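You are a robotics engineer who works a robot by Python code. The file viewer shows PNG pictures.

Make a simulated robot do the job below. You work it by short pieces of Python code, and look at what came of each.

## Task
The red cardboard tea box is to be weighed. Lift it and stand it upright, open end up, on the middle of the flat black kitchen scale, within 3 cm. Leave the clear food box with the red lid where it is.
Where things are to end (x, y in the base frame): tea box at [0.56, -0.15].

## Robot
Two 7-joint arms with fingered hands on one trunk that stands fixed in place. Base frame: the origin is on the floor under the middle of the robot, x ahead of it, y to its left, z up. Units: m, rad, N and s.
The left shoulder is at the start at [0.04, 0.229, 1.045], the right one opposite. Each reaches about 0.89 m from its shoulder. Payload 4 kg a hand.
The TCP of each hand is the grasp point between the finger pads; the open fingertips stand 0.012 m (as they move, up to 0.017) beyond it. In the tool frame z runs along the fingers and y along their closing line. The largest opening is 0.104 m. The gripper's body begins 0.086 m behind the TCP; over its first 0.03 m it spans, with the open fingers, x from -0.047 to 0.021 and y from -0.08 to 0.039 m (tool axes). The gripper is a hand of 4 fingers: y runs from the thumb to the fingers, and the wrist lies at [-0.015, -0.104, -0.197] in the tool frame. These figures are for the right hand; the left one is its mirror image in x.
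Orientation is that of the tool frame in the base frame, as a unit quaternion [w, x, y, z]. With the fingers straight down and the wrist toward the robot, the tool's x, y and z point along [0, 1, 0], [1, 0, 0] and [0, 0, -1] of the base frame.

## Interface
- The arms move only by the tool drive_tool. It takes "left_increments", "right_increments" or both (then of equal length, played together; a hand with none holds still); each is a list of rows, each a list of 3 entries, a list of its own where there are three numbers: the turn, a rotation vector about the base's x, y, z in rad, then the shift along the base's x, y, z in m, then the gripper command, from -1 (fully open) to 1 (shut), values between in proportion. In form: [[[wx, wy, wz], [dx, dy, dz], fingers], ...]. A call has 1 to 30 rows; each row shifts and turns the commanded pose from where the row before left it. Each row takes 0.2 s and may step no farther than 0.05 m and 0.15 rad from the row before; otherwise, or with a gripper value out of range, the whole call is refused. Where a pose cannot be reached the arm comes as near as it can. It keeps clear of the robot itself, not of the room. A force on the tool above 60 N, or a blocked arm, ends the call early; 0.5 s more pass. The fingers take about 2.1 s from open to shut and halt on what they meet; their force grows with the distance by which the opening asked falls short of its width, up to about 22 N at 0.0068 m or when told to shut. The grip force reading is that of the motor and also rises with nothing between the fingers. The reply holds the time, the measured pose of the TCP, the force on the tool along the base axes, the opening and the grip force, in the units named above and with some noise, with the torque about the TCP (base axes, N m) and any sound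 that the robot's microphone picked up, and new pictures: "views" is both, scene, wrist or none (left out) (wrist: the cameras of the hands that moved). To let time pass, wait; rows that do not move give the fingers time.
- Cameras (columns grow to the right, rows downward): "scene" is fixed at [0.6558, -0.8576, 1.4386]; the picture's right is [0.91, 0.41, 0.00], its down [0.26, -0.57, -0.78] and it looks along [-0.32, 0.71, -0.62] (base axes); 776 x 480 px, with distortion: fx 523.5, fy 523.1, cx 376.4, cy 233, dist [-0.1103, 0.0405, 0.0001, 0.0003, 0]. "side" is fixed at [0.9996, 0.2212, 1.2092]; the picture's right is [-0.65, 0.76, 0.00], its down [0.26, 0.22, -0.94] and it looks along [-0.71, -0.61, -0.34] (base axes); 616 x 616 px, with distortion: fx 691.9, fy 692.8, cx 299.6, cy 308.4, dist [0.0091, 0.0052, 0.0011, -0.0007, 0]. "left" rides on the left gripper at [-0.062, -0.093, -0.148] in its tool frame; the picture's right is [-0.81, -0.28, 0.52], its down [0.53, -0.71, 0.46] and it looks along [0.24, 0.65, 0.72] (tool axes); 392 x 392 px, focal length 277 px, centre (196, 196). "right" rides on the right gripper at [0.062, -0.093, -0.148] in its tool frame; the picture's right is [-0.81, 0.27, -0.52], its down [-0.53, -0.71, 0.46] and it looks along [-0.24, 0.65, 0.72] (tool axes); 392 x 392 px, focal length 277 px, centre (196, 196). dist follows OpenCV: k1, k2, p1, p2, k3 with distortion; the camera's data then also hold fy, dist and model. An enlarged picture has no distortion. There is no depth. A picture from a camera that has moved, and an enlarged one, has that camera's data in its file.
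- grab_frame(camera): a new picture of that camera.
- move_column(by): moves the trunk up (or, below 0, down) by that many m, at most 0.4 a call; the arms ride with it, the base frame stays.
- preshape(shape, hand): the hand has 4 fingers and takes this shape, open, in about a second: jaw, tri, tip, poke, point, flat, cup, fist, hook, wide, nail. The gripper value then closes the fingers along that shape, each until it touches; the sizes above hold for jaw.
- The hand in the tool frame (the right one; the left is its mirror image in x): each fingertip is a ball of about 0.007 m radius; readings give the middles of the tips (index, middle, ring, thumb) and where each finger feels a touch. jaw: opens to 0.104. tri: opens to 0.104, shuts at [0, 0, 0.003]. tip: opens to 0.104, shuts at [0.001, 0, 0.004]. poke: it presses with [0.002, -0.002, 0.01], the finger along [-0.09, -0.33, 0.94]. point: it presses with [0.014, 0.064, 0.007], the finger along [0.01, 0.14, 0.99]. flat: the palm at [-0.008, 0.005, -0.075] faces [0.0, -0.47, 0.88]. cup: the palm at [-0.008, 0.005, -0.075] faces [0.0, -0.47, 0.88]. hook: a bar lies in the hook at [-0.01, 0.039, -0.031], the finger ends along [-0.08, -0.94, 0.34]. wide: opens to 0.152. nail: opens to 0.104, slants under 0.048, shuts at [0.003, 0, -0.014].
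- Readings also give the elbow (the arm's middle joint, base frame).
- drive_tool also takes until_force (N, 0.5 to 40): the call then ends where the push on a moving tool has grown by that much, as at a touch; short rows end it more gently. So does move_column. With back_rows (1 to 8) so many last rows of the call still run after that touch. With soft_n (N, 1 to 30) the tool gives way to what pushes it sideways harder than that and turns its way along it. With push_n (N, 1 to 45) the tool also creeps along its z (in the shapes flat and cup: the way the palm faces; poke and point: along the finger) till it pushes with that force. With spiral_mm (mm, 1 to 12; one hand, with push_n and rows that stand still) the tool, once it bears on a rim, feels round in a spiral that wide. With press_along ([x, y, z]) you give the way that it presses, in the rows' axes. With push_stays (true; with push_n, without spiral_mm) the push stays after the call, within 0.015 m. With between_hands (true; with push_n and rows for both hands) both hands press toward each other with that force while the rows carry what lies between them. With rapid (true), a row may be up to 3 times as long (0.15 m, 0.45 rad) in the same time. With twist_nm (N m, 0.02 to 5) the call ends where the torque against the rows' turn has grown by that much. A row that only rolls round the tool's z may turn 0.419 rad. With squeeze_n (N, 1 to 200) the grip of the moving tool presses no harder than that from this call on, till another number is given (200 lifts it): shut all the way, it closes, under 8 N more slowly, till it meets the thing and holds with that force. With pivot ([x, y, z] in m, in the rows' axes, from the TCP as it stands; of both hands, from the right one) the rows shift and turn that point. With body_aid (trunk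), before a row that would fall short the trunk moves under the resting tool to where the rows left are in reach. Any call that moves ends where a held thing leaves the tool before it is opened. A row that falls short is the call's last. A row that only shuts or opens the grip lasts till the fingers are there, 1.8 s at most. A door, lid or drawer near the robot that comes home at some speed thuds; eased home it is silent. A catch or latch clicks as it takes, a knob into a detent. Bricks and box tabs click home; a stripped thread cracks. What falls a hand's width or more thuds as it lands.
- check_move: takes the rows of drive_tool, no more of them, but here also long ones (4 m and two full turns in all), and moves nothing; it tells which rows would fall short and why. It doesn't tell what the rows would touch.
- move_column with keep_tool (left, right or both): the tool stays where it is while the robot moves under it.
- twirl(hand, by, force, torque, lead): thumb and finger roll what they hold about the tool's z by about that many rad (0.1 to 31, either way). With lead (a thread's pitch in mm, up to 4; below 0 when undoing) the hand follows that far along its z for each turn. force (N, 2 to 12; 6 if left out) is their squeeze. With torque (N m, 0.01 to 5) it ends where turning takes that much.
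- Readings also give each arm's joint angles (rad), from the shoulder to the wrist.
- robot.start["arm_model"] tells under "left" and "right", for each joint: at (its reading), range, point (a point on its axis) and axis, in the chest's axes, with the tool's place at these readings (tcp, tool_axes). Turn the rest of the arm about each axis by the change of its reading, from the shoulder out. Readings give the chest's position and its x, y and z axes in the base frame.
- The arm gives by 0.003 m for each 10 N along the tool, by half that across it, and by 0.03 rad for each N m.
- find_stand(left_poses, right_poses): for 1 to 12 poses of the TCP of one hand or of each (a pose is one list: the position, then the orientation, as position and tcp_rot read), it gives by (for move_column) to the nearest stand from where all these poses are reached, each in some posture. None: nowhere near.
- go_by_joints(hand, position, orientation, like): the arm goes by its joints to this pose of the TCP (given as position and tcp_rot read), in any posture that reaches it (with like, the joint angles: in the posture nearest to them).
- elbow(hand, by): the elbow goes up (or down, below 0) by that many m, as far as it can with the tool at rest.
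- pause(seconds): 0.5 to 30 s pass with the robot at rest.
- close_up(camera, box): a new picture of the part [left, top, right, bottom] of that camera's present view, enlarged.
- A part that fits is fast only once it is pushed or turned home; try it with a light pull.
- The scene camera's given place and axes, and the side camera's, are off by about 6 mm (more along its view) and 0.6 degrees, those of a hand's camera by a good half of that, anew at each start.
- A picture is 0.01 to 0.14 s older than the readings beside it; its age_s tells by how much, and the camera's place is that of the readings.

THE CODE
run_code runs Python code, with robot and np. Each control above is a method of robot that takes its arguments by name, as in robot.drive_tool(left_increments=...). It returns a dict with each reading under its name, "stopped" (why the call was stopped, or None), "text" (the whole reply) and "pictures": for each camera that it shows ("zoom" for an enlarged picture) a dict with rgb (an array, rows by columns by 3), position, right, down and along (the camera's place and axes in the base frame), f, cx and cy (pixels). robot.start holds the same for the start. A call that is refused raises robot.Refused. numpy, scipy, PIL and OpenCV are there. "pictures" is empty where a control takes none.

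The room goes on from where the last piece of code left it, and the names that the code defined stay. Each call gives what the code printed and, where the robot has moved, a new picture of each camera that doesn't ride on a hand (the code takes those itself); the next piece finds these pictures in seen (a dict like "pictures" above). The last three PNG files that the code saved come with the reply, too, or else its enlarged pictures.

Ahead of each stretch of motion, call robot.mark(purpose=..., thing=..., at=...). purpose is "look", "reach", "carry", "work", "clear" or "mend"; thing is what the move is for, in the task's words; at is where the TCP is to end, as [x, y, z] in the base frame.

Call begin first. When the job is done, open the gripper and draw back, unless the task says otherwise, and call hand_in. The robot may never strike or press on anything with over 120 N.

Request:
begin()

```text
The code runs in /workdir/runs/start0.
time: 0.0
left_position: [0.3805, -0.0558, 1.1117]
left_tcp_rot: [-0.001, 0.706, 0.708, 0.0]
left_ft_force: [-0.3, 0.5, 0.9]
left_torque: [0.03, -0.01, 0.02]
left_gripper_width: 0.1035
left_grasp_force: 0.1
left_shape: jaw
left_fingertips: [[-0.0061, 0.0581, 0.0029], [0.0105, 0.0591, 0.004], [0.028, 0.0605, 0.0004], [-0.0003, -0.0586, 0.0019]]
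left_joint angles: [2.147, 0.175, -1.253, 1.883, -1.557, 1.885, -1.445]
left_elbow: [0.3206, 0.2617, 1.2428]
right_position: [0.3518, -0.5307, 1.1059]
right_tcp_rot: [-0.002, 0.707, 0.707, 0.001]
right_ft_force: [-0.7, -0.6, 0.6]
right_torque: [0.02, 0.02, 0.01]
right_gripper_width: 0.1036
right_grasp_force: 0.0
right_shape: jaw
right_fingertips: [[0.006, 0.0582, 0.0022], [-0.0111, 0.0583, 0.0039], [-0.0275, 0.0588, 0.0], [-0.0003, -0.0593, 0.002]]
right_joint angles: [0.935, 1.958, -0.349, 1.824, 1.923, -1.433, 0.112]
right_elbow: [-0.0393, -0.5527, 1.1408]
trunk travel left (down, up): [-0.25, 0.257]
chest position: [0.0123, 0.0002, 1.0447]
chest axes: [[0.9999, 0.0005, -0.0133], [-0.0005, 1.0, 0.0], [0.0133, 0.0, 0.9999]]
at 0 s; pictures: scene, side
```

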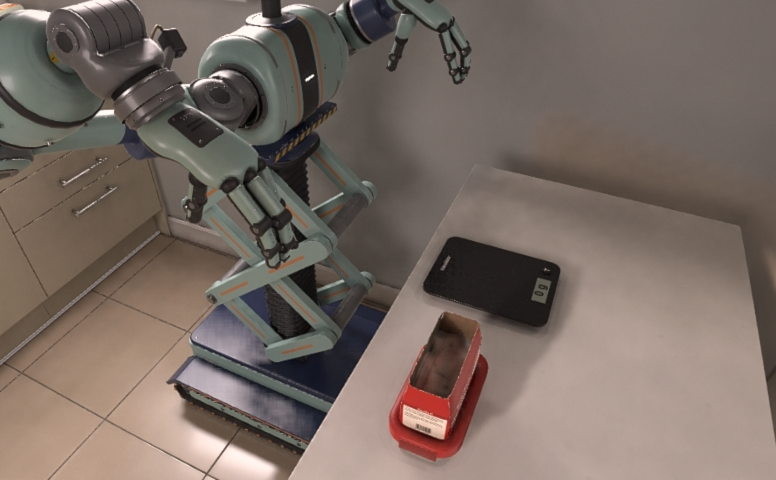

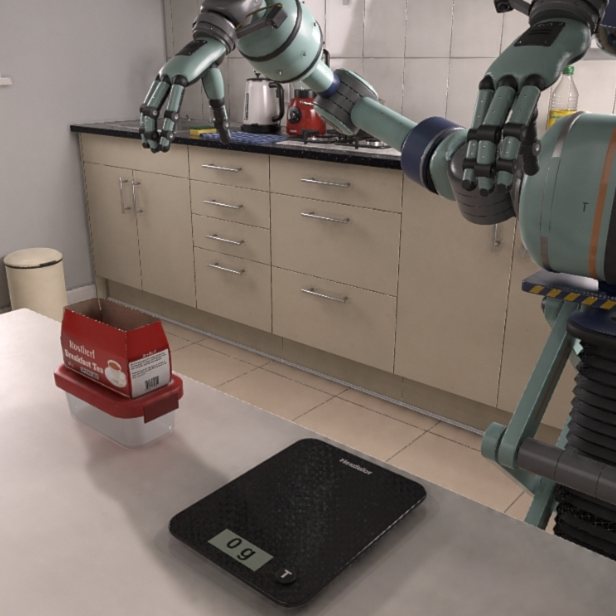

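```python
from PIL import Image
print(robot.start.keys())
for k,v in robot.start['pictures'].items():
    print(k, {a:(b if a!='rgb' else b.shape) for a,b in v.items()})
z1=robot.close_up(camera='scene', box=[360,290,520,480])
z2=robot.close_up(camera='side', box=[40,280,210,460])
for z in (z1,z2):
    print(z['pictures'].keys(), {a:(b if a!='rgb' else b.shape) for a,b in z['pictures']['zoom'].items()})
Image.fromarray(z1['pictures']['zoom']['rgb']).save('z1.png')
Image.fromarray(z2['pictures']['zoom']['rgb']).save('z2.png')
print(robot.start['arm_model'])
```

```text
dict_keys(['stopped', 'text', 'time', 'left_position', 'left_tcp_rot', 'left_ft_force', 'left_torque', 'left_gripper_width', 'left_grasp_force', 'left_shape', 'left_fingertips', 'left_joint angles', 'left_elbow', 'right_position', 'right_tcp_rot', 'right_ft_force', 'right_torque', 'right_gripper_width', 'right_grasp_force', 'right_shape', 'right_fingertips', 'right_joint angles', 'right_elbow', 'trunk travel left (down, up)', 'chest position', 'chest axes', 'pictures', 'arm_model'])
scene {'position': array([ 0.6558, -0.8576,  1.4386]), 'right': array([0.9112, 0.412 , 0.    ]), 'down': array([ 0.2565, -0.5674, -0.7825]), 'along': array([-0.3224,  0.713 , -0.6227]), 'f': 523.5, 'cx': 376.4, 'cy': 233.0, 'fy': 523.1, 'dist': array([-1.103e-01,  4.050e-02,  1.000e-04,  3.000e-04,  0.000e+00]), 'model': 'radial', 'age_s': 0.076, 'rgb': (480, 776, 3)}
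right {'position': array([ 0.2598, -0.4682,  1.253 ]), 'right': array([ 0.2744, -0.8127,  0.514 ]), 'down': array([-0.715 , -0.5299, -0.4561]), 'along': array([ 0.643 , -0.2424, -0.7264]), 'f': 277.2, 'cx': 196.0, 'cy': 196.0, 'age_s': 0.088, 'rgb': (392, 392, 3)}
left {'position': array([ 0.2863, -0.12  ,  1.2587]), 'right': array([-0.2751, -0.8098, -0.5182]), 'down': array([-0.7124,  0.5336, -0.4557]), 'along': array([ 0.6456,  0.2438, -0.7237]), 'f': 277.2, 'cx': 196.0, 'cy': 196.0, 'age_s': 0.07, 'rgb': (392, 392, 3)}
side {'position': array([0.9996, 0.2212, 1.2092]), 'right': array([-0.6541,  0.7564,  0.    ]), 'down': array([ 0.2575,  0.2227, -0.9403]), 'along': array([-0.7113, -0.615 , -0.3404]), 'f': 691.9, 'cx': 299.6, 'cy': 308.4, 'fy': 692.8, 'dist': array([ 0.0091,  0.0052,  0.0011, -0.0007,  0.    ]), 'model': 'radial', 'age_s': 0.082, 'rgb': (616, 616, 3)}
dict_keys(['zoom']) {'position': array([ 0.6558, -0.8576,  1.4386]), 'right': array([0.9112, 0.412 , 0.    ]), 'down': array([ 0.2565, -0.5674, -0.7825]), 'along': array([-0.3224,  0.713 , -0.6227]), 'f': 1272.7, 'cx': 228.4, 'cy': -138.9, 'age_s': 0.076, 'rgb': (481, 776, 3)}
dict_keys(['zoom']) {'position': array([0.9996, 0.2212, 1.2092]), 'right': array([-0.6541,  0.7564,  0.    ]), 'down': array([ 0.2575,  0.2227, -0.9403]), 'along': array([-0.7113, -0.615 , -0.3404]), 'f': 2374.2, 'cx': 905.9, 'cy': 97.3, 'age_s': 0.082, 'rgb': (616, 616, 3)}
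{'left': {'at': [2.14745, 0.17523, -1.25402, 1.88286, -1.55614, 1.88461, -1.44478], 'range': [[-1.15192, 2.96706], [-0.40143, 2.56563], [-2.56563, 2.56563], [0.03491, 2.51327], [-2.86234, 2.86234], [-2.00713, 2.00713], [-3.00197, 3.00197]], 'point': [[0.0261, 0.158, 0.0007], [0.0261, 0.2289, 0.0007], [0.1107, 0.247, 0.0573], [0.307, 0.2605, 0.2001], [0.3015, 0.1615, 0.236], [0.2403, -0.041, 0.2716], [0.2746, -0.0409, 0.2285]], 'axis': [[0.0, -1.0, 0.0], [-0.5562, 0.0, 0.831], [-0.8183, -0.1743, -0.5477], [0.5737, -0.3068, -0.7594], [0.2853, 0.944, -0.1659], [0.7761, -0.126, 0.6179], [-0.623, -0.0013, 0.7822]], 'slides': [False, False, False, False, False, False, False], 'tcp': [0.35, -0.0557, 0.0772], 'tool_axes': [[-0.0006, 1.0, 0.0012], [0.9996, 0.0006, 0.0268], [0.0268, 0.0012, -0.9996]]}, 'right': {'at': [0.9348, 1.95896, -0.34959, 1.82474, 1.92388, -1.43204, 0.11083], 'range': [[-1.15192, 2.96706], [-0.40143, 2.56563], [-2.56563, 2.56563], [0.03491, 2.51327], [-2.86234, 2.86234], [-2.00713, 2.00713], [-3.00197, 3.00197]], 'point': [[0.0261, -0.1579, 0.0007], [0.0261, -0.2289, 0.0007], [-0.0056, -0.3245, 0.0235], [-0.0553, -0.5517, 0.0944], [0.0283, -0.5691, 0.1562], [0.2122, -0.5462, 0.2644], [0.2464, -0.546, 0.2213]], 'axis': [[0.0, -1.0, 0.0], [-0.5832, 0.0, -0.8123], [-0.3074, -0.9256, 0.2208], [-0.5067, 0.3556, 0.7854], [0.8568, 0.1071, 0.5043], [0.0859, -0.9942, 0.0652], [0.622, 0.0024, -0.783]], 'slides': [False, False, False, False, False, False, False], 'tcp': [0.3216, -0.5305, 0.0699], 'tool_axes': [[0.0008, 1.0, 0.0037], [0.9997, -0.0009, 0.0255], [0.0255, 0.0036, -0.9997]]}}
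at 0 s; pictures: z1.png, z2.png
```

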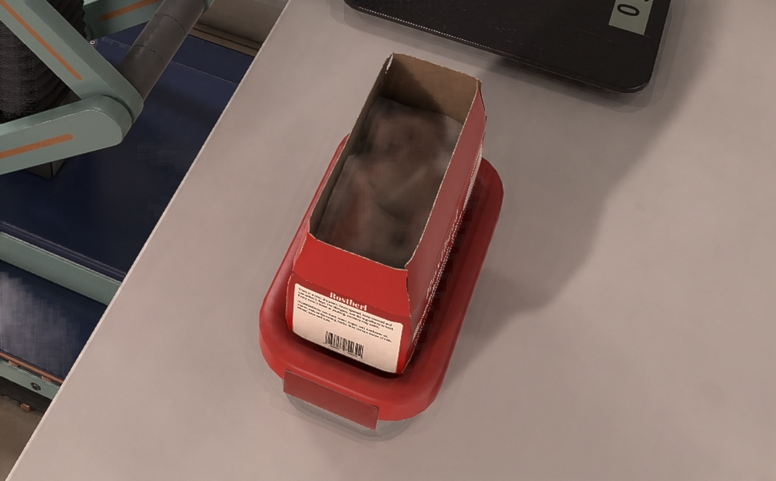

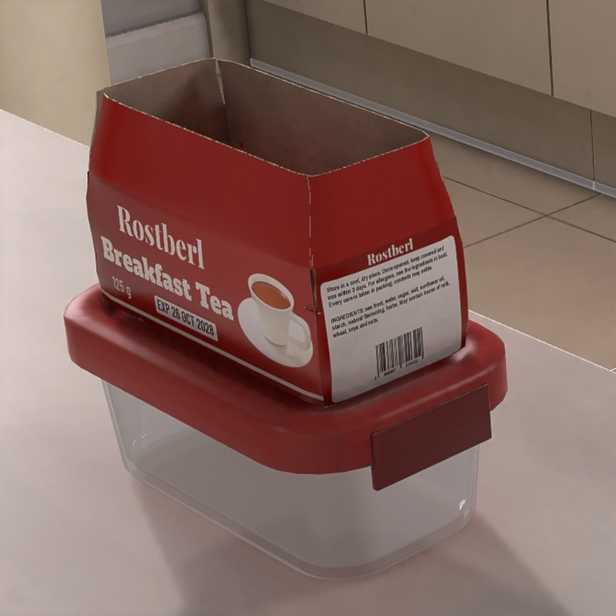

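```python
import cv2
def ray(c,u,v):
    if 'dist' in c and c.get('dist') is not None:
        K=np.array([[c['f'],0,c['cx']],[0,c.get('fy',c['f']),c['cy']],[0,0,1]])
        x,y=cv2.undistortPoints(np.array([[[u,v]]],float),K,np.array(c['dist']))[0,0]
    else:
        x=(u-c['cx'])/c['f']; y=(v-c['cy'])/c['f']
    d=np.array(c['along'])+x*np.array(c['right'])+y*np.array(c['down'])
    return np.array(c['position']),d/np.linalg.norm(d)
def tri(*rs):
    A=np.zeros((3,3));b=np.zeros(3)
    for p,d in rs:
        M=np.eye(3)-np.outer(d,d);A+=M;b+=M@p
    X=np.linalg.solve(A,b)
    return X,[round(float(np.linalg.norm(np.cross(X-p,d))),4) for p,d in rs]
def onz(r,z):
    p,d=r; return p+d*(z-p[2])/d[2]
def proj(c,X):
    q=np.array(X)-c['position']; x,y,z=q@c['right'],q@c['down'],q@c['along']
    if 'dist' in c:
        K=np.array([[c['f'],0,c['cx']],[0,c.get('fy',c['f']),c['cy']],[0,0,1]])
        return cv2.projectPoints(np.array([[x,y,z]]),np.zeros(3),np.zeros(3),K,np.array(c['dist']))[0][0,0]
    return np.array([c['cx']+c['f']*x/z,c['cy']+c['f']*y/z])
np.set_printoptions(precision=4,suppress=True)
c1=z1['pictures']['zoom'];c2=z2['pictures']['zoom']
for n,a,b in [('-x+y',(392,54),(429,137)),('+x+y',(481,81),(310,176)),('+x-y',(407,268),(103,93)),('-x-y',(308,234),(216,59)),('bot+x-y',(399,374),(101,290))]:
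    print(n,*tri(ray(c1,*a),ray(c2,*b)))
z3=robot.close_up(camera='scene', box=[410,220,580,340])
z4=robot.close_up(camera='side', box=[160,356,440,616])
c3=z3['pictures']['zoom'];c4=z4['pictures']['zoom']
Image.fromarray(c3['rgb']).save('z3.png')
Image.fromarray(c4['rgb']).save('z4.png')
Image.fromarray(np.hstack([robot.start['pictures']['left']['rgb'],robot.start['pictures']['right']['rgb']])).resize((1568,784)).save('h.png')
```

```text
-x+y [ 0.5407 -0.387   0.9254] [0.0001, 0.0001]
+x+y [ 0.5897 -0.3862  0.9261] [0.0003, 0.0003]
+x-y [ 0.5888 -0.5101  0.9247] [0.0009, 0.0009]
-x-y [ 0.5406 -0.512   0.9247] [0.0004, 0.0004]
bot+x-y [ 0.5943 -0.5178  0.8483] [0.0005, 0.0005]
at 0 s; pictures: z3.png, z4.png, h.png
```

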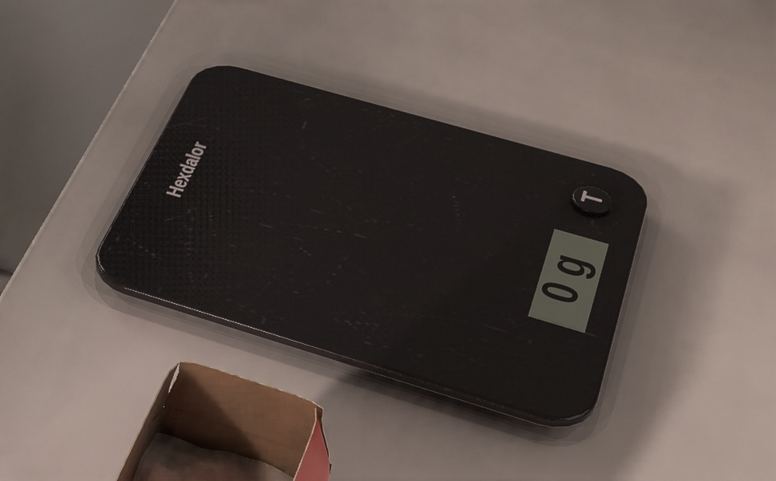

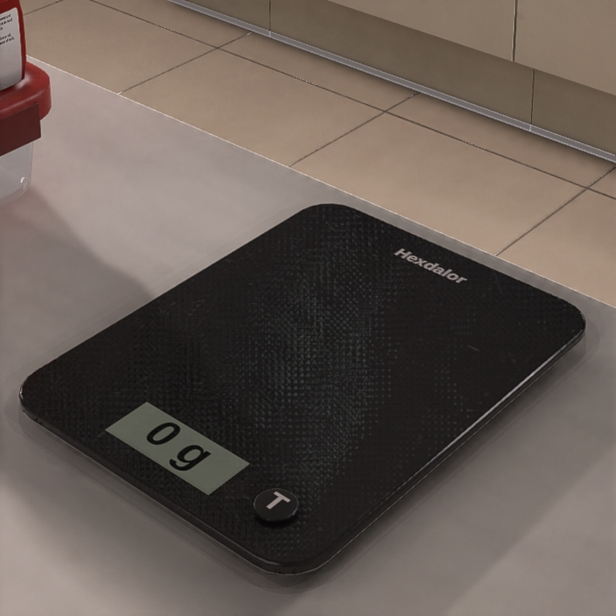

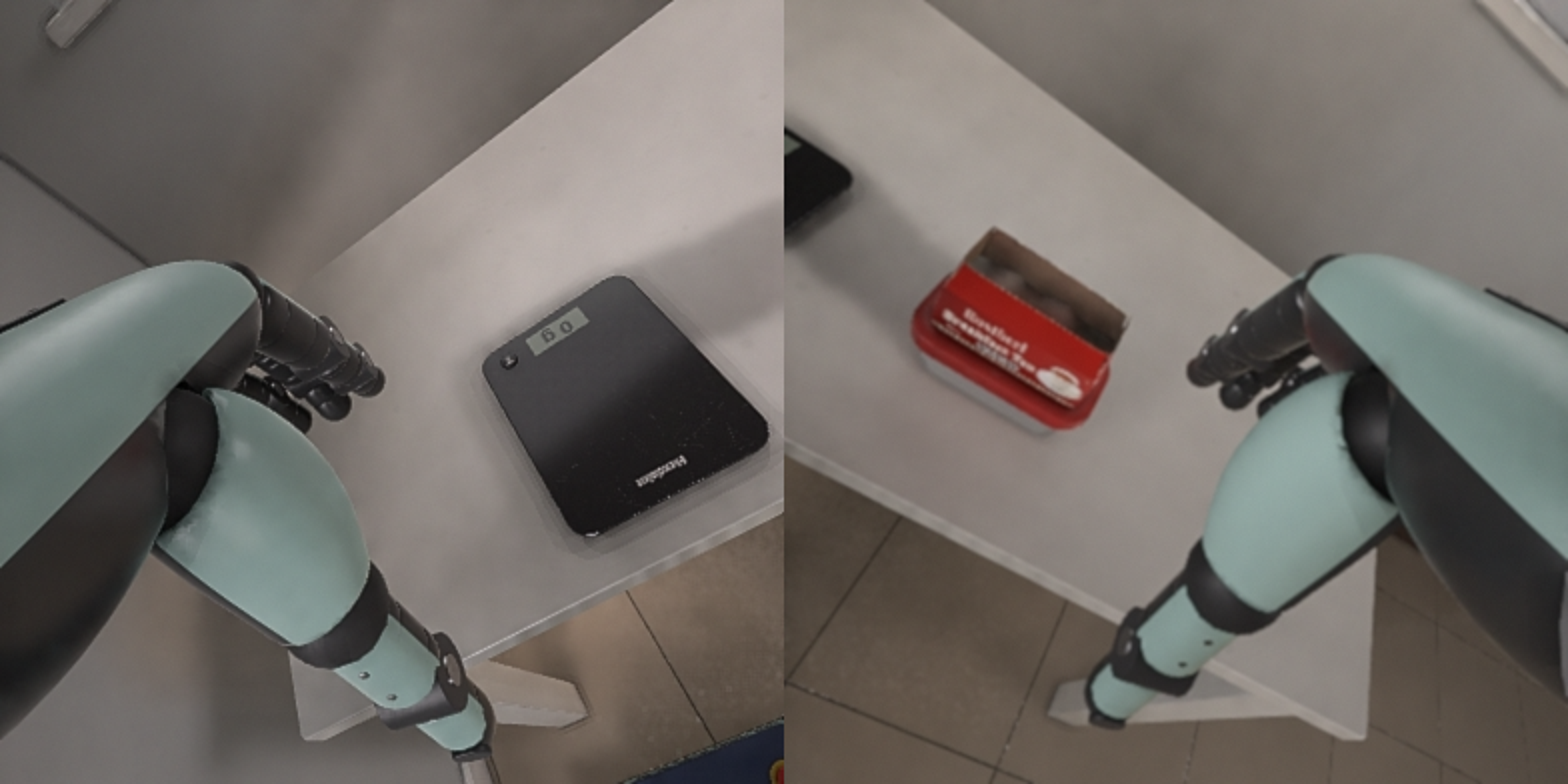

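```python
for n,a,b in [('-x+y',(554,229),(250,463)),('+x+y',(608,243),(210,494)),('+x-y',(586,332),(105,430)),('-x-y',(528,316),(147,402)),('logo',(187,169),(431,266)),('T',(591,197),(277,501))]:
    print(n,*tri(ray(c3,*a),ray(c4,*b)))
hl=robot.start['pictures']['left'];hr=robot.start['pictures']['right']
z5=robot.close_up(camera='right', box=[50,100,190,230])
c5=z5['pictures']['zoom']
Image.fromarray(c5['rgb']).resize((784,784)).save('z5.png')
print(c5['rgb'].shape)
```

```text
-x+y [ 0.6395 -0.1213  0.7982] [0.0011, 0.0011]
+x+y [ 0.6631 -0.1208  0.7984] [0.0013, 0.0013]
+x-y [ 0.6639 -0.1802  0.7981] [0.0013, 0.0013]
-x-y [ 0.6396 -0.1806  0.7977] [0.0011, 0.0011]
logo [ 0.4764 -0.1514  0.7979] [0.0001, 0.0001]
T [ 0.651  -0.0964  0.8012] [0.001, 0.001]
(392, 392, 3)
at 0 s; pictures: z5.png
```

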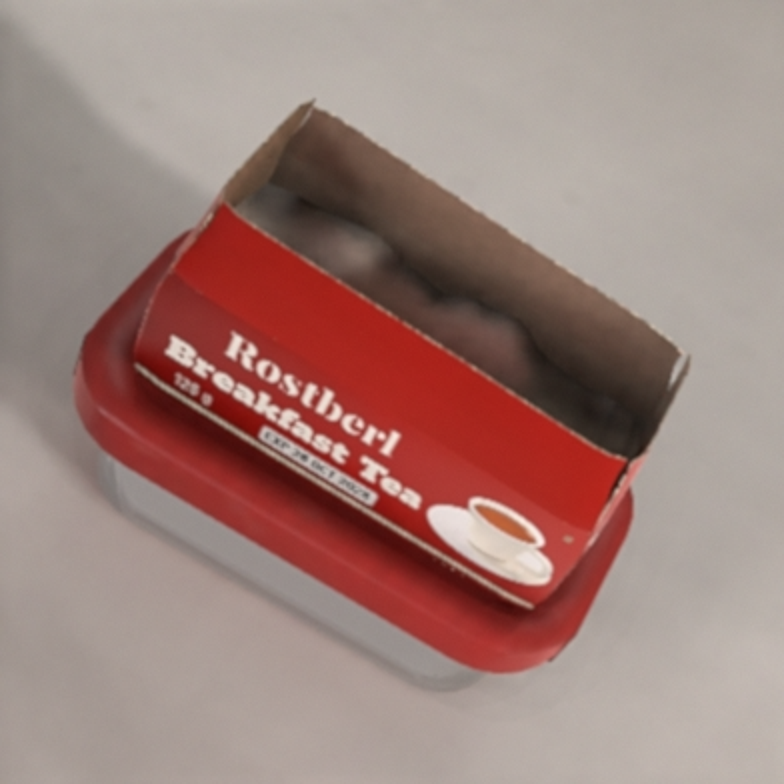

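```python
for p in [(147,157),(420,111),(420,384),(624,300),(330,88),(150,294)]:
    print('scene',p,onz(ray(c3,*p),0.798))
for p in [(170,289),(450,246),(450,456),(140,487)]:
    print('side',p,onz(ray(c4,*p),0.798))
# box: right hand camera
for n,a,b,c in [('-x+y',(392,54),(429,137),(224,204)),('+x+y',(481,81),(310,176),(313,101)),('+x-y',(407,268),(103,93),(688,357)),('-x-y',(308,234),(216,59),(630,459))]:
    print(n,*tri(ray(c1,*a),ray(c2,*b),ray(c5,c[0]/2,c[1]/2)))
print('bot -x-y',tri(ray(c1,289,332),ray(c5,535/2,607/2)))
print('bot -x+y',tri(ray(c2,466,347),ray(c5,135/2,370/2)))
print('shoulder +x-y',tri(ray(c1,411,321),ray(c2,88,180)))
print('shoulder -x-y',tri(ray(c1,291,272),ray(c5,594/2,540/2)))
print('shoulder -x+y',tri(ray(c2,456,218),ray(c5,173/2,270/2)))
print('shoulder +x+y',tri(ray(c2,316,270),ray(c1,486,115)))
print('bot +x+y', onz(ray(c2,327,405),0.847))
from scipy.spatial.transform import Rotation as R
q=[0,0.7071,0.7071,0]
print(robot.find_stand(right_poses=[[0.565,-0.449,0.875]+q,[0.565,-0.449,0.96]+q,[0.56,-0.15,0.826]+q,[0.56,-0.15,0.96]+q]))
```

```text
scene (147, 157) [ 0.4567 -0.1513  0.798 ]
scene (420, 111) [ 0.5657 -0.0652  0.798 ]
scene (420, 384) [ 0.6074 -0.2396  0.798 ]
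scene (624, 300) [ 0.6766 -0.1548  0.798 ]
scene (330, 88) [ 0.5215 -0.0661  0.798 ]
scene (150, 294) [ 0.4877 -0.2362  0.798 ]
side (170, 289) [ 0.5733 -0.2333  0.798 ]
side (450, 246) [ 0.4558 -0.1549  0.798 ]
side (450, 456) [ 0.5824 -0.0635  0.798 ]
side (140, 487) [ 0.6762 -0.1445  0.798 ]
-x+y [ 0.5409 -0.3893  0.926 ] [0.0014, 0.0018, 0.0023]
+x+y [ 0.5898 -0.3885  0.9267] [0.0012, 0.0019, 0.0022]
+x-y [ 0.5888 -0.513   0.9261] [0.0016, 0.0029, 0.003]
-x-y [ 0.5415 -0.5132  0.9262] [0.0001, 0.0023, 0.0024]
bot -x-y (array([ 0.5372, -0.5207,  0.8508]), [0.0001, 0.0001])
bot -x+y (array([ 0.5359, -0.3845,  0.847 ]), [0.002, 0.002])
shoulder +x-y (array([ 0.5955, -0.5152,  0.8924]), [0.0006, 0.0006])
shoulder -x-y (array([ 0.5353, -0.5195,  0.8991]), [0.001, 0.001])
shoulder -x+y (array([ 0.5363, -0.3848,  0.8958]), [0.0022, 0.0022])
shoulder +x+y (array([ 0.5946, -0.3811,  0.8961]), [0.0008, 0.0008])
bot +x+y [ 0.5934 -0.3826  0.847 ]
{'stopped': None, 'text': 'by: 0.0', 'by': 0.0, 'pictures': {}}
at 0 s; pictures: scene, side
```

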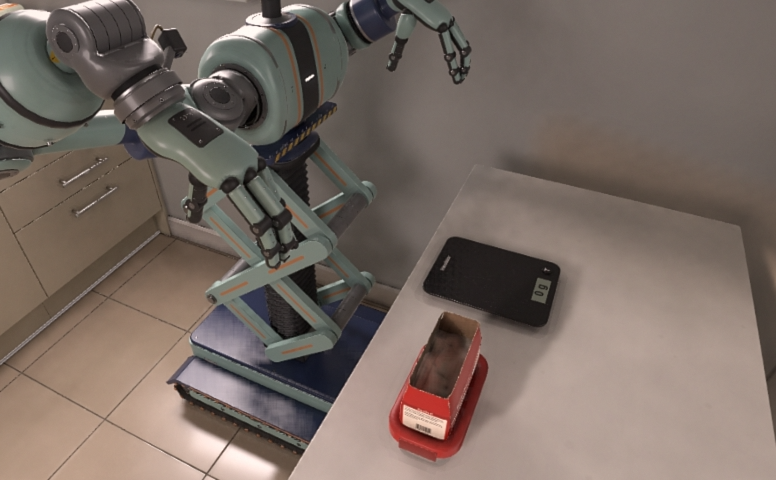

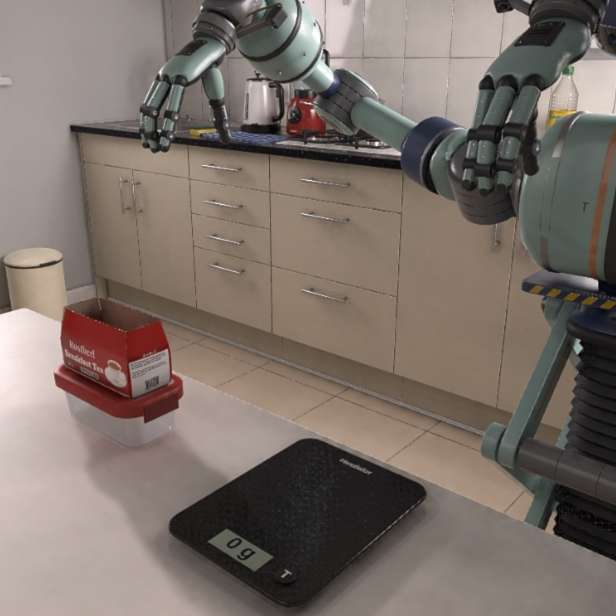

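```python
def rot(q): return R.from_quat([q[1],q[2],q[3],q[0]])
Rdown=R.from_matrix(np.array([[0,1,0],[1,0,0],[0,0,-1]]).T)
def bez(P,n,ease=True):
    P=np.array(P,float); t=np.linspace(0,1,400)[:,None]
    from math import comb
    k=len(P)-1
    C=sum(comb(k,i)*t**i*(1-t)**(k-i)*P[i] for i in range(k+1))
    s=np.r_[0,np.cumsum(np.linalg.norm(np.diff(C,axis=0),axis=1))]
    u=np.linspace(0,1,n+1)
    if ease: u=0.35*u+0.65*(3*u**2-2*u**3)
    return np.array([np.interp(u*s[-1],s,C[:,i]) for i in range(3)]).T
def rows(pts,g,w=np.zeros(3)):
    d=np.diff(pts,axis=0);n=len(d)
    gs=np.broadcast_to(g,(n,))
    return [[(np.array(w)/n).tolist(),d[i].tolist(),float(gs[i])] for i in range(n)]
s=robot.start
p0=np.array(s['right_position']); w0=(Rdown*rot(s['right_tcp_rot']).inv()).as_rotvec()
pre=np.array([0.565,-0.446,0.965]); gr=np.array([0.565,-0.446,0.880])
A=bez([p0,[0.47,-0.484,1.10],[0.565,-0.446,1.06],pre],10)
rA=rows(A,-1,w0)
print(np.linalg.norm(np.diff(A,axis=0),axis=1))
allp=np.array([p0,pre,gr,[0.565,-0.446,0.915],[0.563,-0.30,0.915],[0.563,-0.146,0.87],[0.563,-0.146,0.83],[0.563,-0.146,0.91],[0.53,-0.25,0.98]])
print(robot.check_move(right_increments=rows(allp,-1))['text'])
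z=robot.close_up(camera='side', box=[120,10,260,170])
Image.fromarray(z['pictures']['zoom']['rgb']).save('z1.png')
```

```text
[0.0159 0.0252 0.0322 0.0368 0.0391 0.0391 0.0367 0.032  0.0251 0.0159]
every row is in reach
right fingertips at the last pose, as now bent (base frame): [[0.585, -0.244, 0.977], [0.586, -0.261, 0.976], [0.586, -0.278, 0.979], [0.468, -0.25, 0.977]]
at 0 s; pictures: scene, side, z1.png
```

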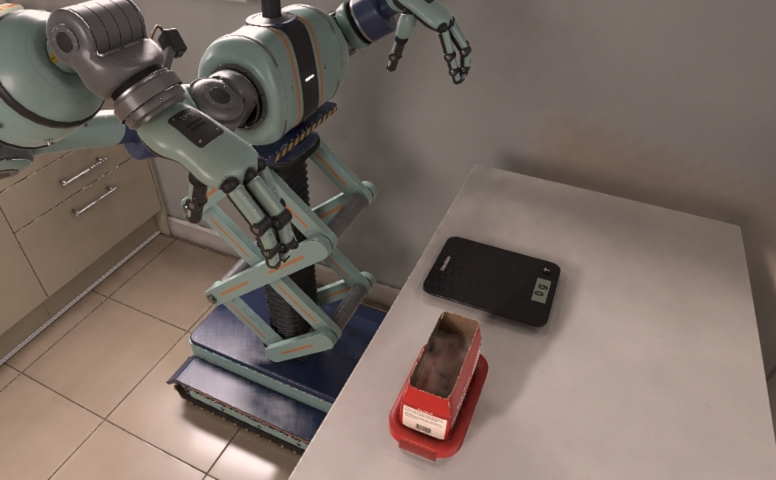

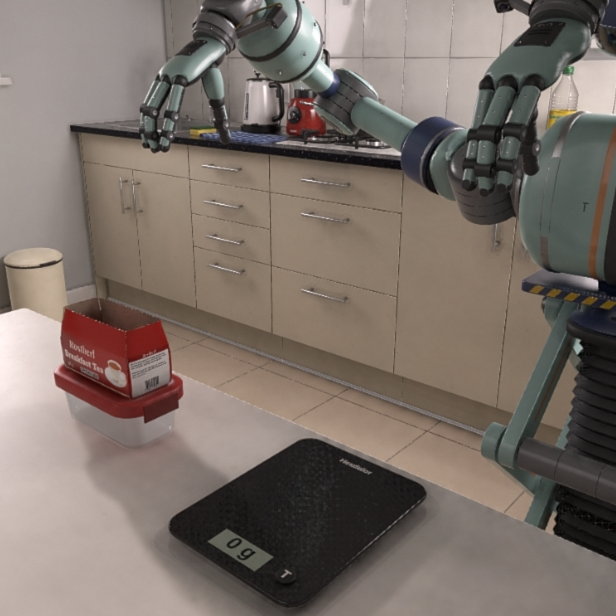

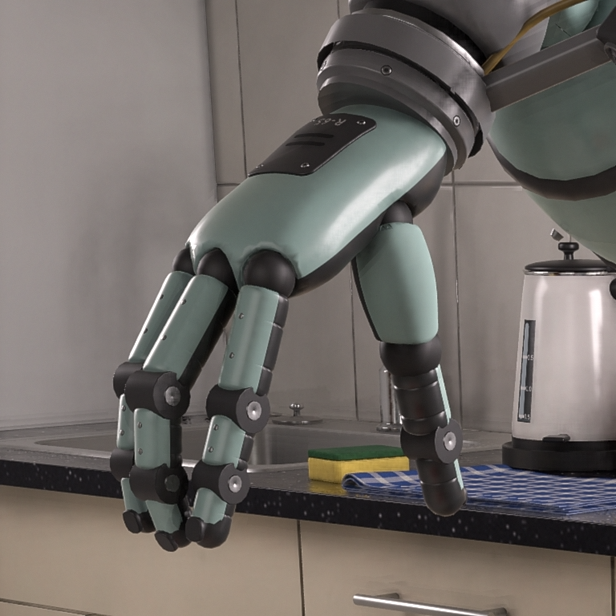

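```python
robot.mark(purpose='reach',thing='red cardboard tea box',at=gr.tolist())
r=robot.drive_tool(right_increments=rA,views='wrist')
print(r['text'])
Image.fromarray(r['pictures']['right']['rgb']).resize((784,784)).save('h.png')
cr=r['pictures']['right']
for X in [[0.5407,-0.388,0.926],[0.5897,-0.387,0.926],[0.5888,-0.511,0.926],[0.541,-0.512,0.926]]: print(proj(cr,X)*2)
```

```text
time: 3.3
left_position: [0.38, -0.0552, 1.1111]
left_tcp_rot: [-0.001, 0.706, 0.708, 0.0]
left_ft_force: [0.7, 0.4, 0.2]
left_torque: [-0.02, -0.01, 0.04]
left_gripper_width: 0.1035
left_grasp_force: 0.1
left_shape: jaw
left_fingertips: [[-0.0061, 0.0581, 0.0029], [0.0105, 0.0591, 0.004], [0.028, 0.0605, 0.0004], [-0.0003, -0.0586, 0.0019]]
left_joint angles: [2.147, 0.176, -1.253, 1.883, -1.555, 1.885, -1.445]
left_elbow: [0.323, 0.2611, 1.2398]
right_position: [0.5632, -0.4466, 0.9656]
right_tcp_rot: [0.0, 0.708, 0.707, 0.0]
right_ft_force: [-0.8, -0.3, 0.1]
right_torque: [0.02, 0.01, 0.0]
right_gripper_width: 0.1037
right_grasp_force: 0.1
right_shape: jaw
right_fingertips: [[0.006, 0.0582, 0.0022], [-0.0111, 0.0583, 0.0039], [-0.0275, 0.0588, 0.0], [-0.0003, -0.0593, 0.002]]
right_joint angles: [-0.365, 2.108, 0.302, 1.703, 1.82, -0.775, 0.386]
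right_elbow: [0.1314, -0.5209, 1.2064]
right joints allow a turn about the tool's z of: [2.269, -1.745]
trunk travel left (down, up): [-0.25, 0.257]
chest position: [0.0139, -0.0021, 1.0447]
chest axes: [[0.9999, 0.0002, -0.0134], [-0.0002, 1.0, 0.0001], [0.0134, -0.0001, 0.9999]]
[164.2772 504.2451]
[231.2126 394.7421]
[481.7161 547.7469]
[462.3837 661.5725]
at 3 s; pictures: scene, side, h.png
```

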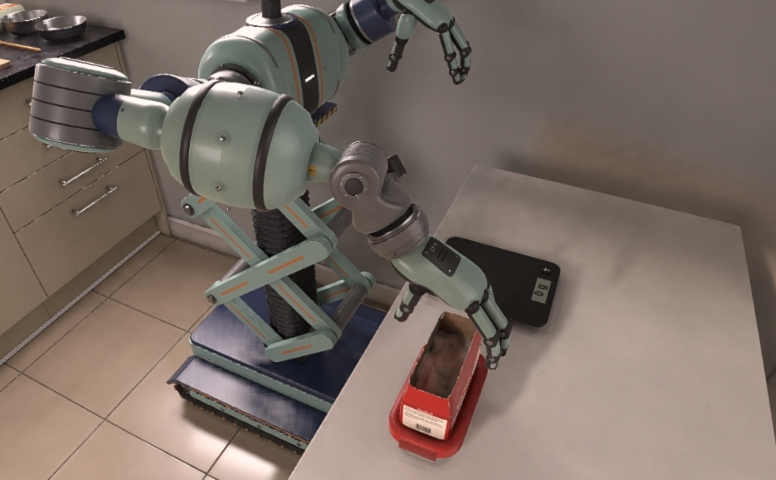

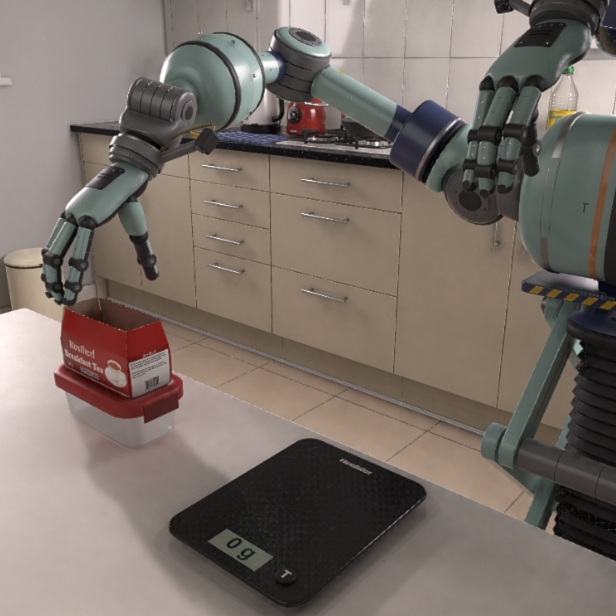

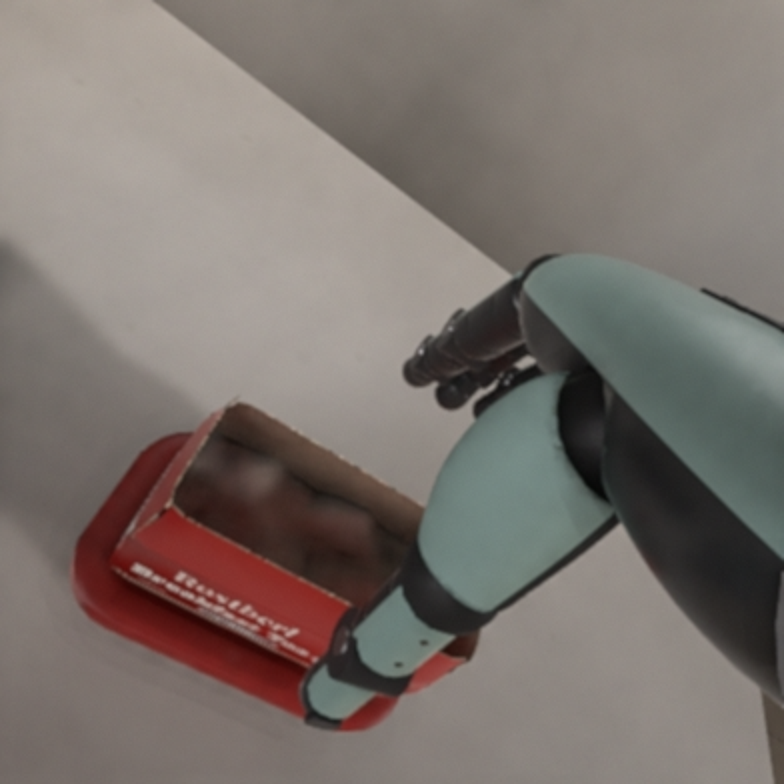

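```python
p=np.array(r['right_position'])
B=bez([p,[0.5645,-0.447,0.880]],6)
rB=rows(B,np.array([-1,-1,-0.95,-0.85,-0.75,-0.7]))
r=robot.drive_tool(right_increments=rB,squeeze_n=8)
print(r['stopped'],r['right_position'],r['right_ft_force'],r['right_gripper_width'])
if r['stopped'] is None and np.linalg.norm(r['right_ft_force'])<3:
    r=robot.drive_tool(right_increments=[[[0,0,0],[0,0,0],1.0]],squeeze_n=8,views='wrist')
    print(r['text'])
    Image.fromarray(r['pictures']['right']['rgb']).resize((784,784)).save('h.png')
z=robot.close_up(camera='side', box=[20,240,240,460]);Image.fromarray(z['pictures']['zoom']['rgb']).save('z2.png')
z=robot.close_up(camera='scene', box=[360,290,520,480]);Image.fromarray(z['pictures']['zoom']['rgb']).save('z1.png')
```

```text
None [0.5635, -0.4445, 0.8792] [0.4, 0.7, -1.3] 0.0886
time: 6.9
left_position: [0.3802, -0.0552, 1.111]
left_tcp_rot: [-0.001, 0.706, 0.708, 0.0]
left_ft_force: [-0.7, 0.2, 0.8]
left_mean force: [-0.13, -0.05, 0.22]
left_torque: [0.02, 0.01, 0.0]
left_gripper_width: 0.1035
left_grasp_force: 0.1
left_shape: jaw
left_fingertips: [[-0.0061, 0.0581, 0.0029], [0.0105, 0.0591, 0.004], [0.028, 0.0605, 0.0004], [-0.0003, -0.0586, 0.0019]]
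left_joint angles: [2.147, 0.176, -1.253, 1.885, -1.557, 1.885, -1.445]
left_elbow: [0.326, 0.2611, 1.2421]
right_position: [0.5633, -0.4444, 0.8794]
right_tcp_rot: [-0.001, 0.707, 0.707, 0.001]
right_ft_force: [0.7, -0.8, 0.0]
right_mean force: [0.14, 0.14, -0.03]
right_torque: [0.01, -0.01, 0.01]
right_gripper_width: 0.0613
right_grasp_force: 8.2
right_shape: jaw
right_fingertips: [[0.006, 0.0372, 0.0039], [-0.011, 0.0356, 0.0044], [-0.0286, 0.0365, 0.0002], [0.0009, -0.04, 0.0027]]
right_touch: [[0.0053, 0.0312, 0.0045], [-0.011, 0.0315, 0.0045], [-0.0282, 0.0307, -0.0005], [0.0008, -0.0341, 0.0031]]
right_joint angles: [-0.494, 2.107, 0.216, 1.761, 1.662, -0.567, 0.524]
right_elbow: [0.1518, -0.523, 1.1879]
right joints allow a turn about the tool's z of: [2.443, -1.571]
trunk travel left (down, up): [-0.25, 0.257]
chest position: [0.014, -0.0021, 1.0449]
chest axes: [[0.9999, 0.0, -0.0135], [0.0, 1.0, 0.0001], [0.0135, -0.0001, 0.9999]]
at 7 s; pictures: scene, side, h.png, z2.png, z1.png
```

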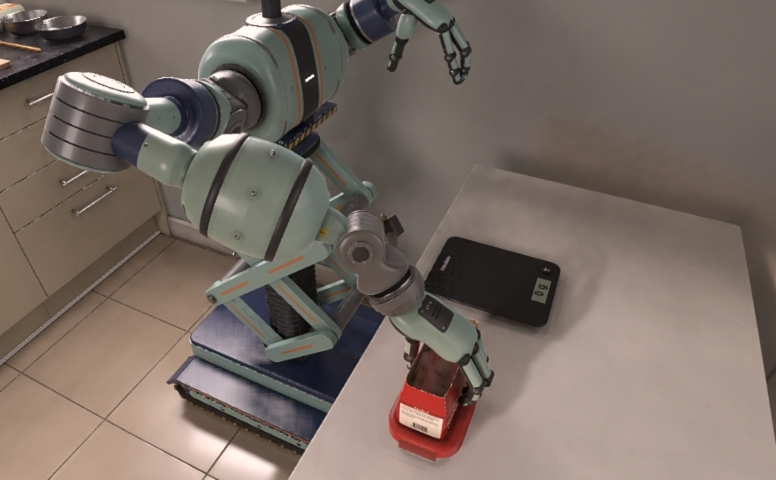

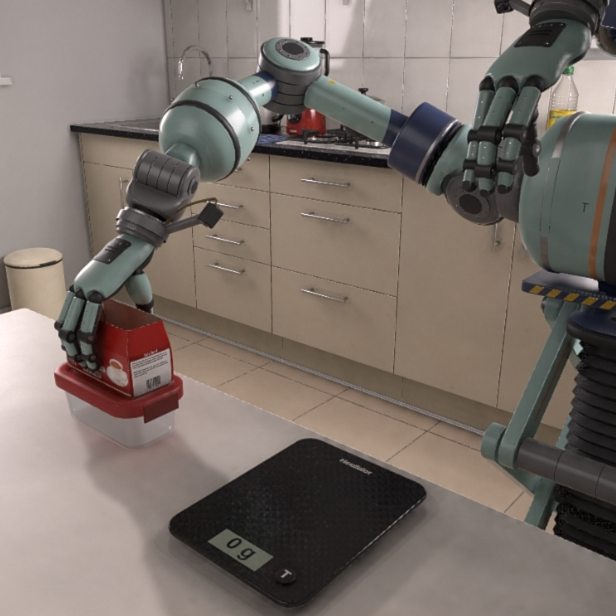

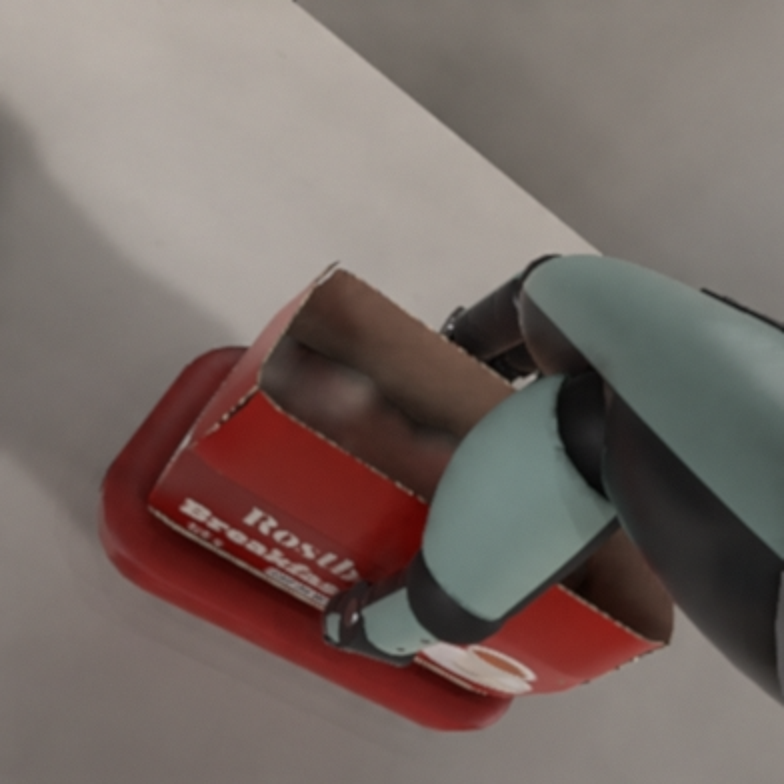

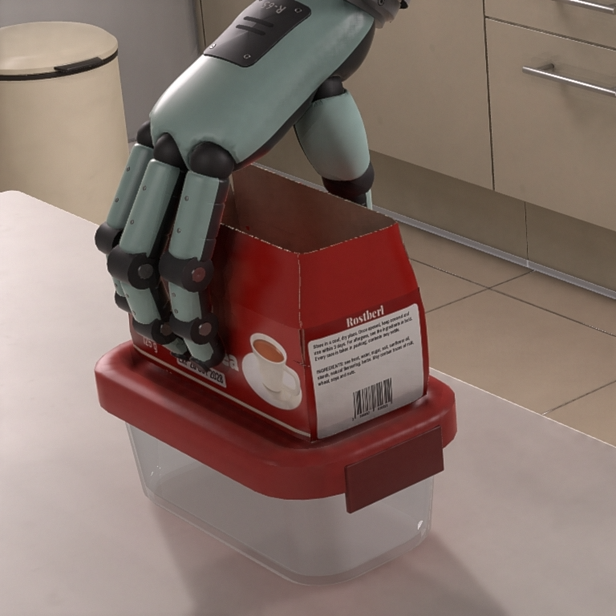

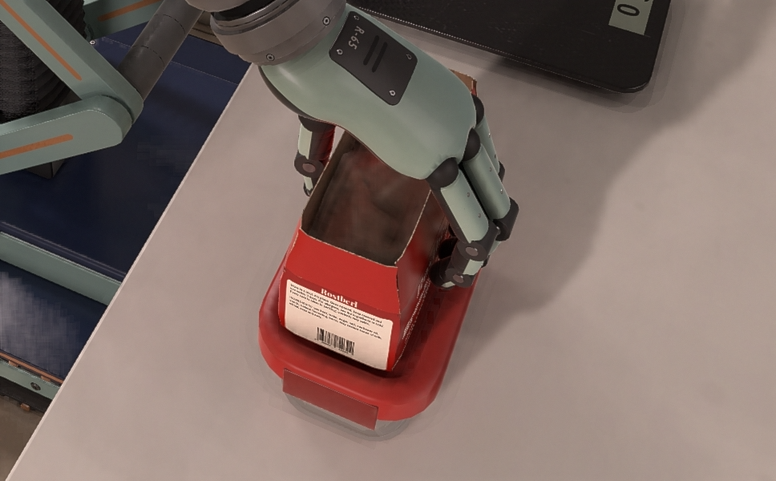

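```python
p=np.array(r['right_position']); hand_grasp=r['pictures']['right']
tgt=np.array([0.564,-0.1445,0.842])
C=bez([p,p+[0,0,0.075],[0.5635,-0.40,0.95],[0.564,-0.17,0.945],[0.564,-0.1445,0.92],tgt],16)
print(C)
rC=rows(C,1.0)
ck=robot.check_move(right_increments=rC)['text'];print(ck)
if ck.startswith('every row'):
    robot.mark(purpose='carry',thing='red cardboard tea box',at=[0.564,-0.1445,0.830])
    r=robot.drive_tool(right_increments=rC,views='wrist')
    print(r['text'])
    Image.fromarray(r['pictures']['right']['rgb']).resize((784,784)).save('h.png')
    z6=robot.close_up(camera='side', box=[160,336,440,616]);Image.fromarray(z6['pictures']['zoom']['rgb']).save('z2.png')
    z7=robot.close_up(camera='scene', box=[410,190,580,340]);Image.fromarray(z7['pictures']['zoom']['rgb']).save('z1.png')
```

```text
[[ 0.5633 -0.4444  0.8794]
 [ 0.5633 -0.4439  0.8907]
 [ 0.5633 -0.4402  0.9066]
 [ 0.5634 -0.4276  0.923 ]
 [ 0.5634 -0.4056  0.9335]
 [ 0.5635 -0.3787  0.9388]
 [ 0.5636 -0.349   0.9409]
 [ 0.5636 -0.3178  0.9407]
 [ 0.5637 -0.286   0.9386]
 [ 0.5638 -0.2543  0.9346]
 [ 0.5639 -0.2238  0.9284]
 [ 0.5639 -0.1955  0.9195]
 [ 0.564  -0.1713  0.9066]
 [ 0.564  -0.1545  0.8889]
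 [ 0.564  -0.1469  0.8696]
 [ 0.564  -0.1448  0.8533]
 [ 0.564  -0.1445  0.842 ]]
every row is in reach
right fingertips at the last pose, as now bent (base frame): [[0.601, -0.141, 0.838], [0.6, -0.158, 0.837], [0.6, -0.175, 0.841], [0.524, -0.146, 0.838]]
time: 11.3
left_position: [0.3799, -0.0553, 1.1112]
left_tcp_rot: [-0.001, 0.706, 0.708, 0.0]
left_ft_force: [0.3, 1.0, 0.6]
left_torque: [-0.01, -0.02, 0.03]
left_gripper_width: 0.1035
left_grasp_force: 0.1
left_shape: jaw
left_fingertips: [[-0.0061, 0.0581, 0.0029], [0.0105, 0.0591, 0.004], [0.028, 0.0605, 0.0004], [-0.0003, -0.0586, 0.0019]]
left_joint angles: [2.149, 0.176, -1.253, 1.885, -1.555, 1.887, -1.443]
left_elbow: [0.3242, 0.2617, 1.2389]
right_position: [0.564, -0.1467, 0.841]
right_tcp_rot: [0.0, 0.708, 0.707, 0.0]
right_ft_force: [-0.4, 0.2, -2.5]
right_torque: [0.0, -0.03, 0.01]
right_gripper_width: 0.0618
right_grasp_force: 8.1
right_shape: jaw
right_fingertips: [[0.0056, 0.0363, 0.0041], [-0.011, 0.0356, 0.0044], [-0.0286, 0.0365, 0.0002], [0.0, -0.0402, 0.0025]]
right_touch: [[0.006, 0.0306, 0.0039], [-0.0111, 0.0313, 0.005], [-0.0276, 0.0296, -0.0008], [0.0005, -0.035, 0.0032]]
right_joint angles: [-1.0, 2.541, 0.848, 1.99, 1.112, -0.92, 1.576]
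right_elbow: [0.3013, -0.4058, 1.1847]
right joints allow a turn about the tool's z of: [0.175, -0.524]
trunk travel left (down, up): [-0.25, 0.257]
chest position: [0.0142, -0.0021, 1.0447]
chest axes: [[0.9999, 0.0, -0.0137], [0.0, 1.0, 0.0001], [0.0137, -0.0001, 0.9999]]
at 11 s; pictures: scene, side, h.png, z2.png, z1.png
```

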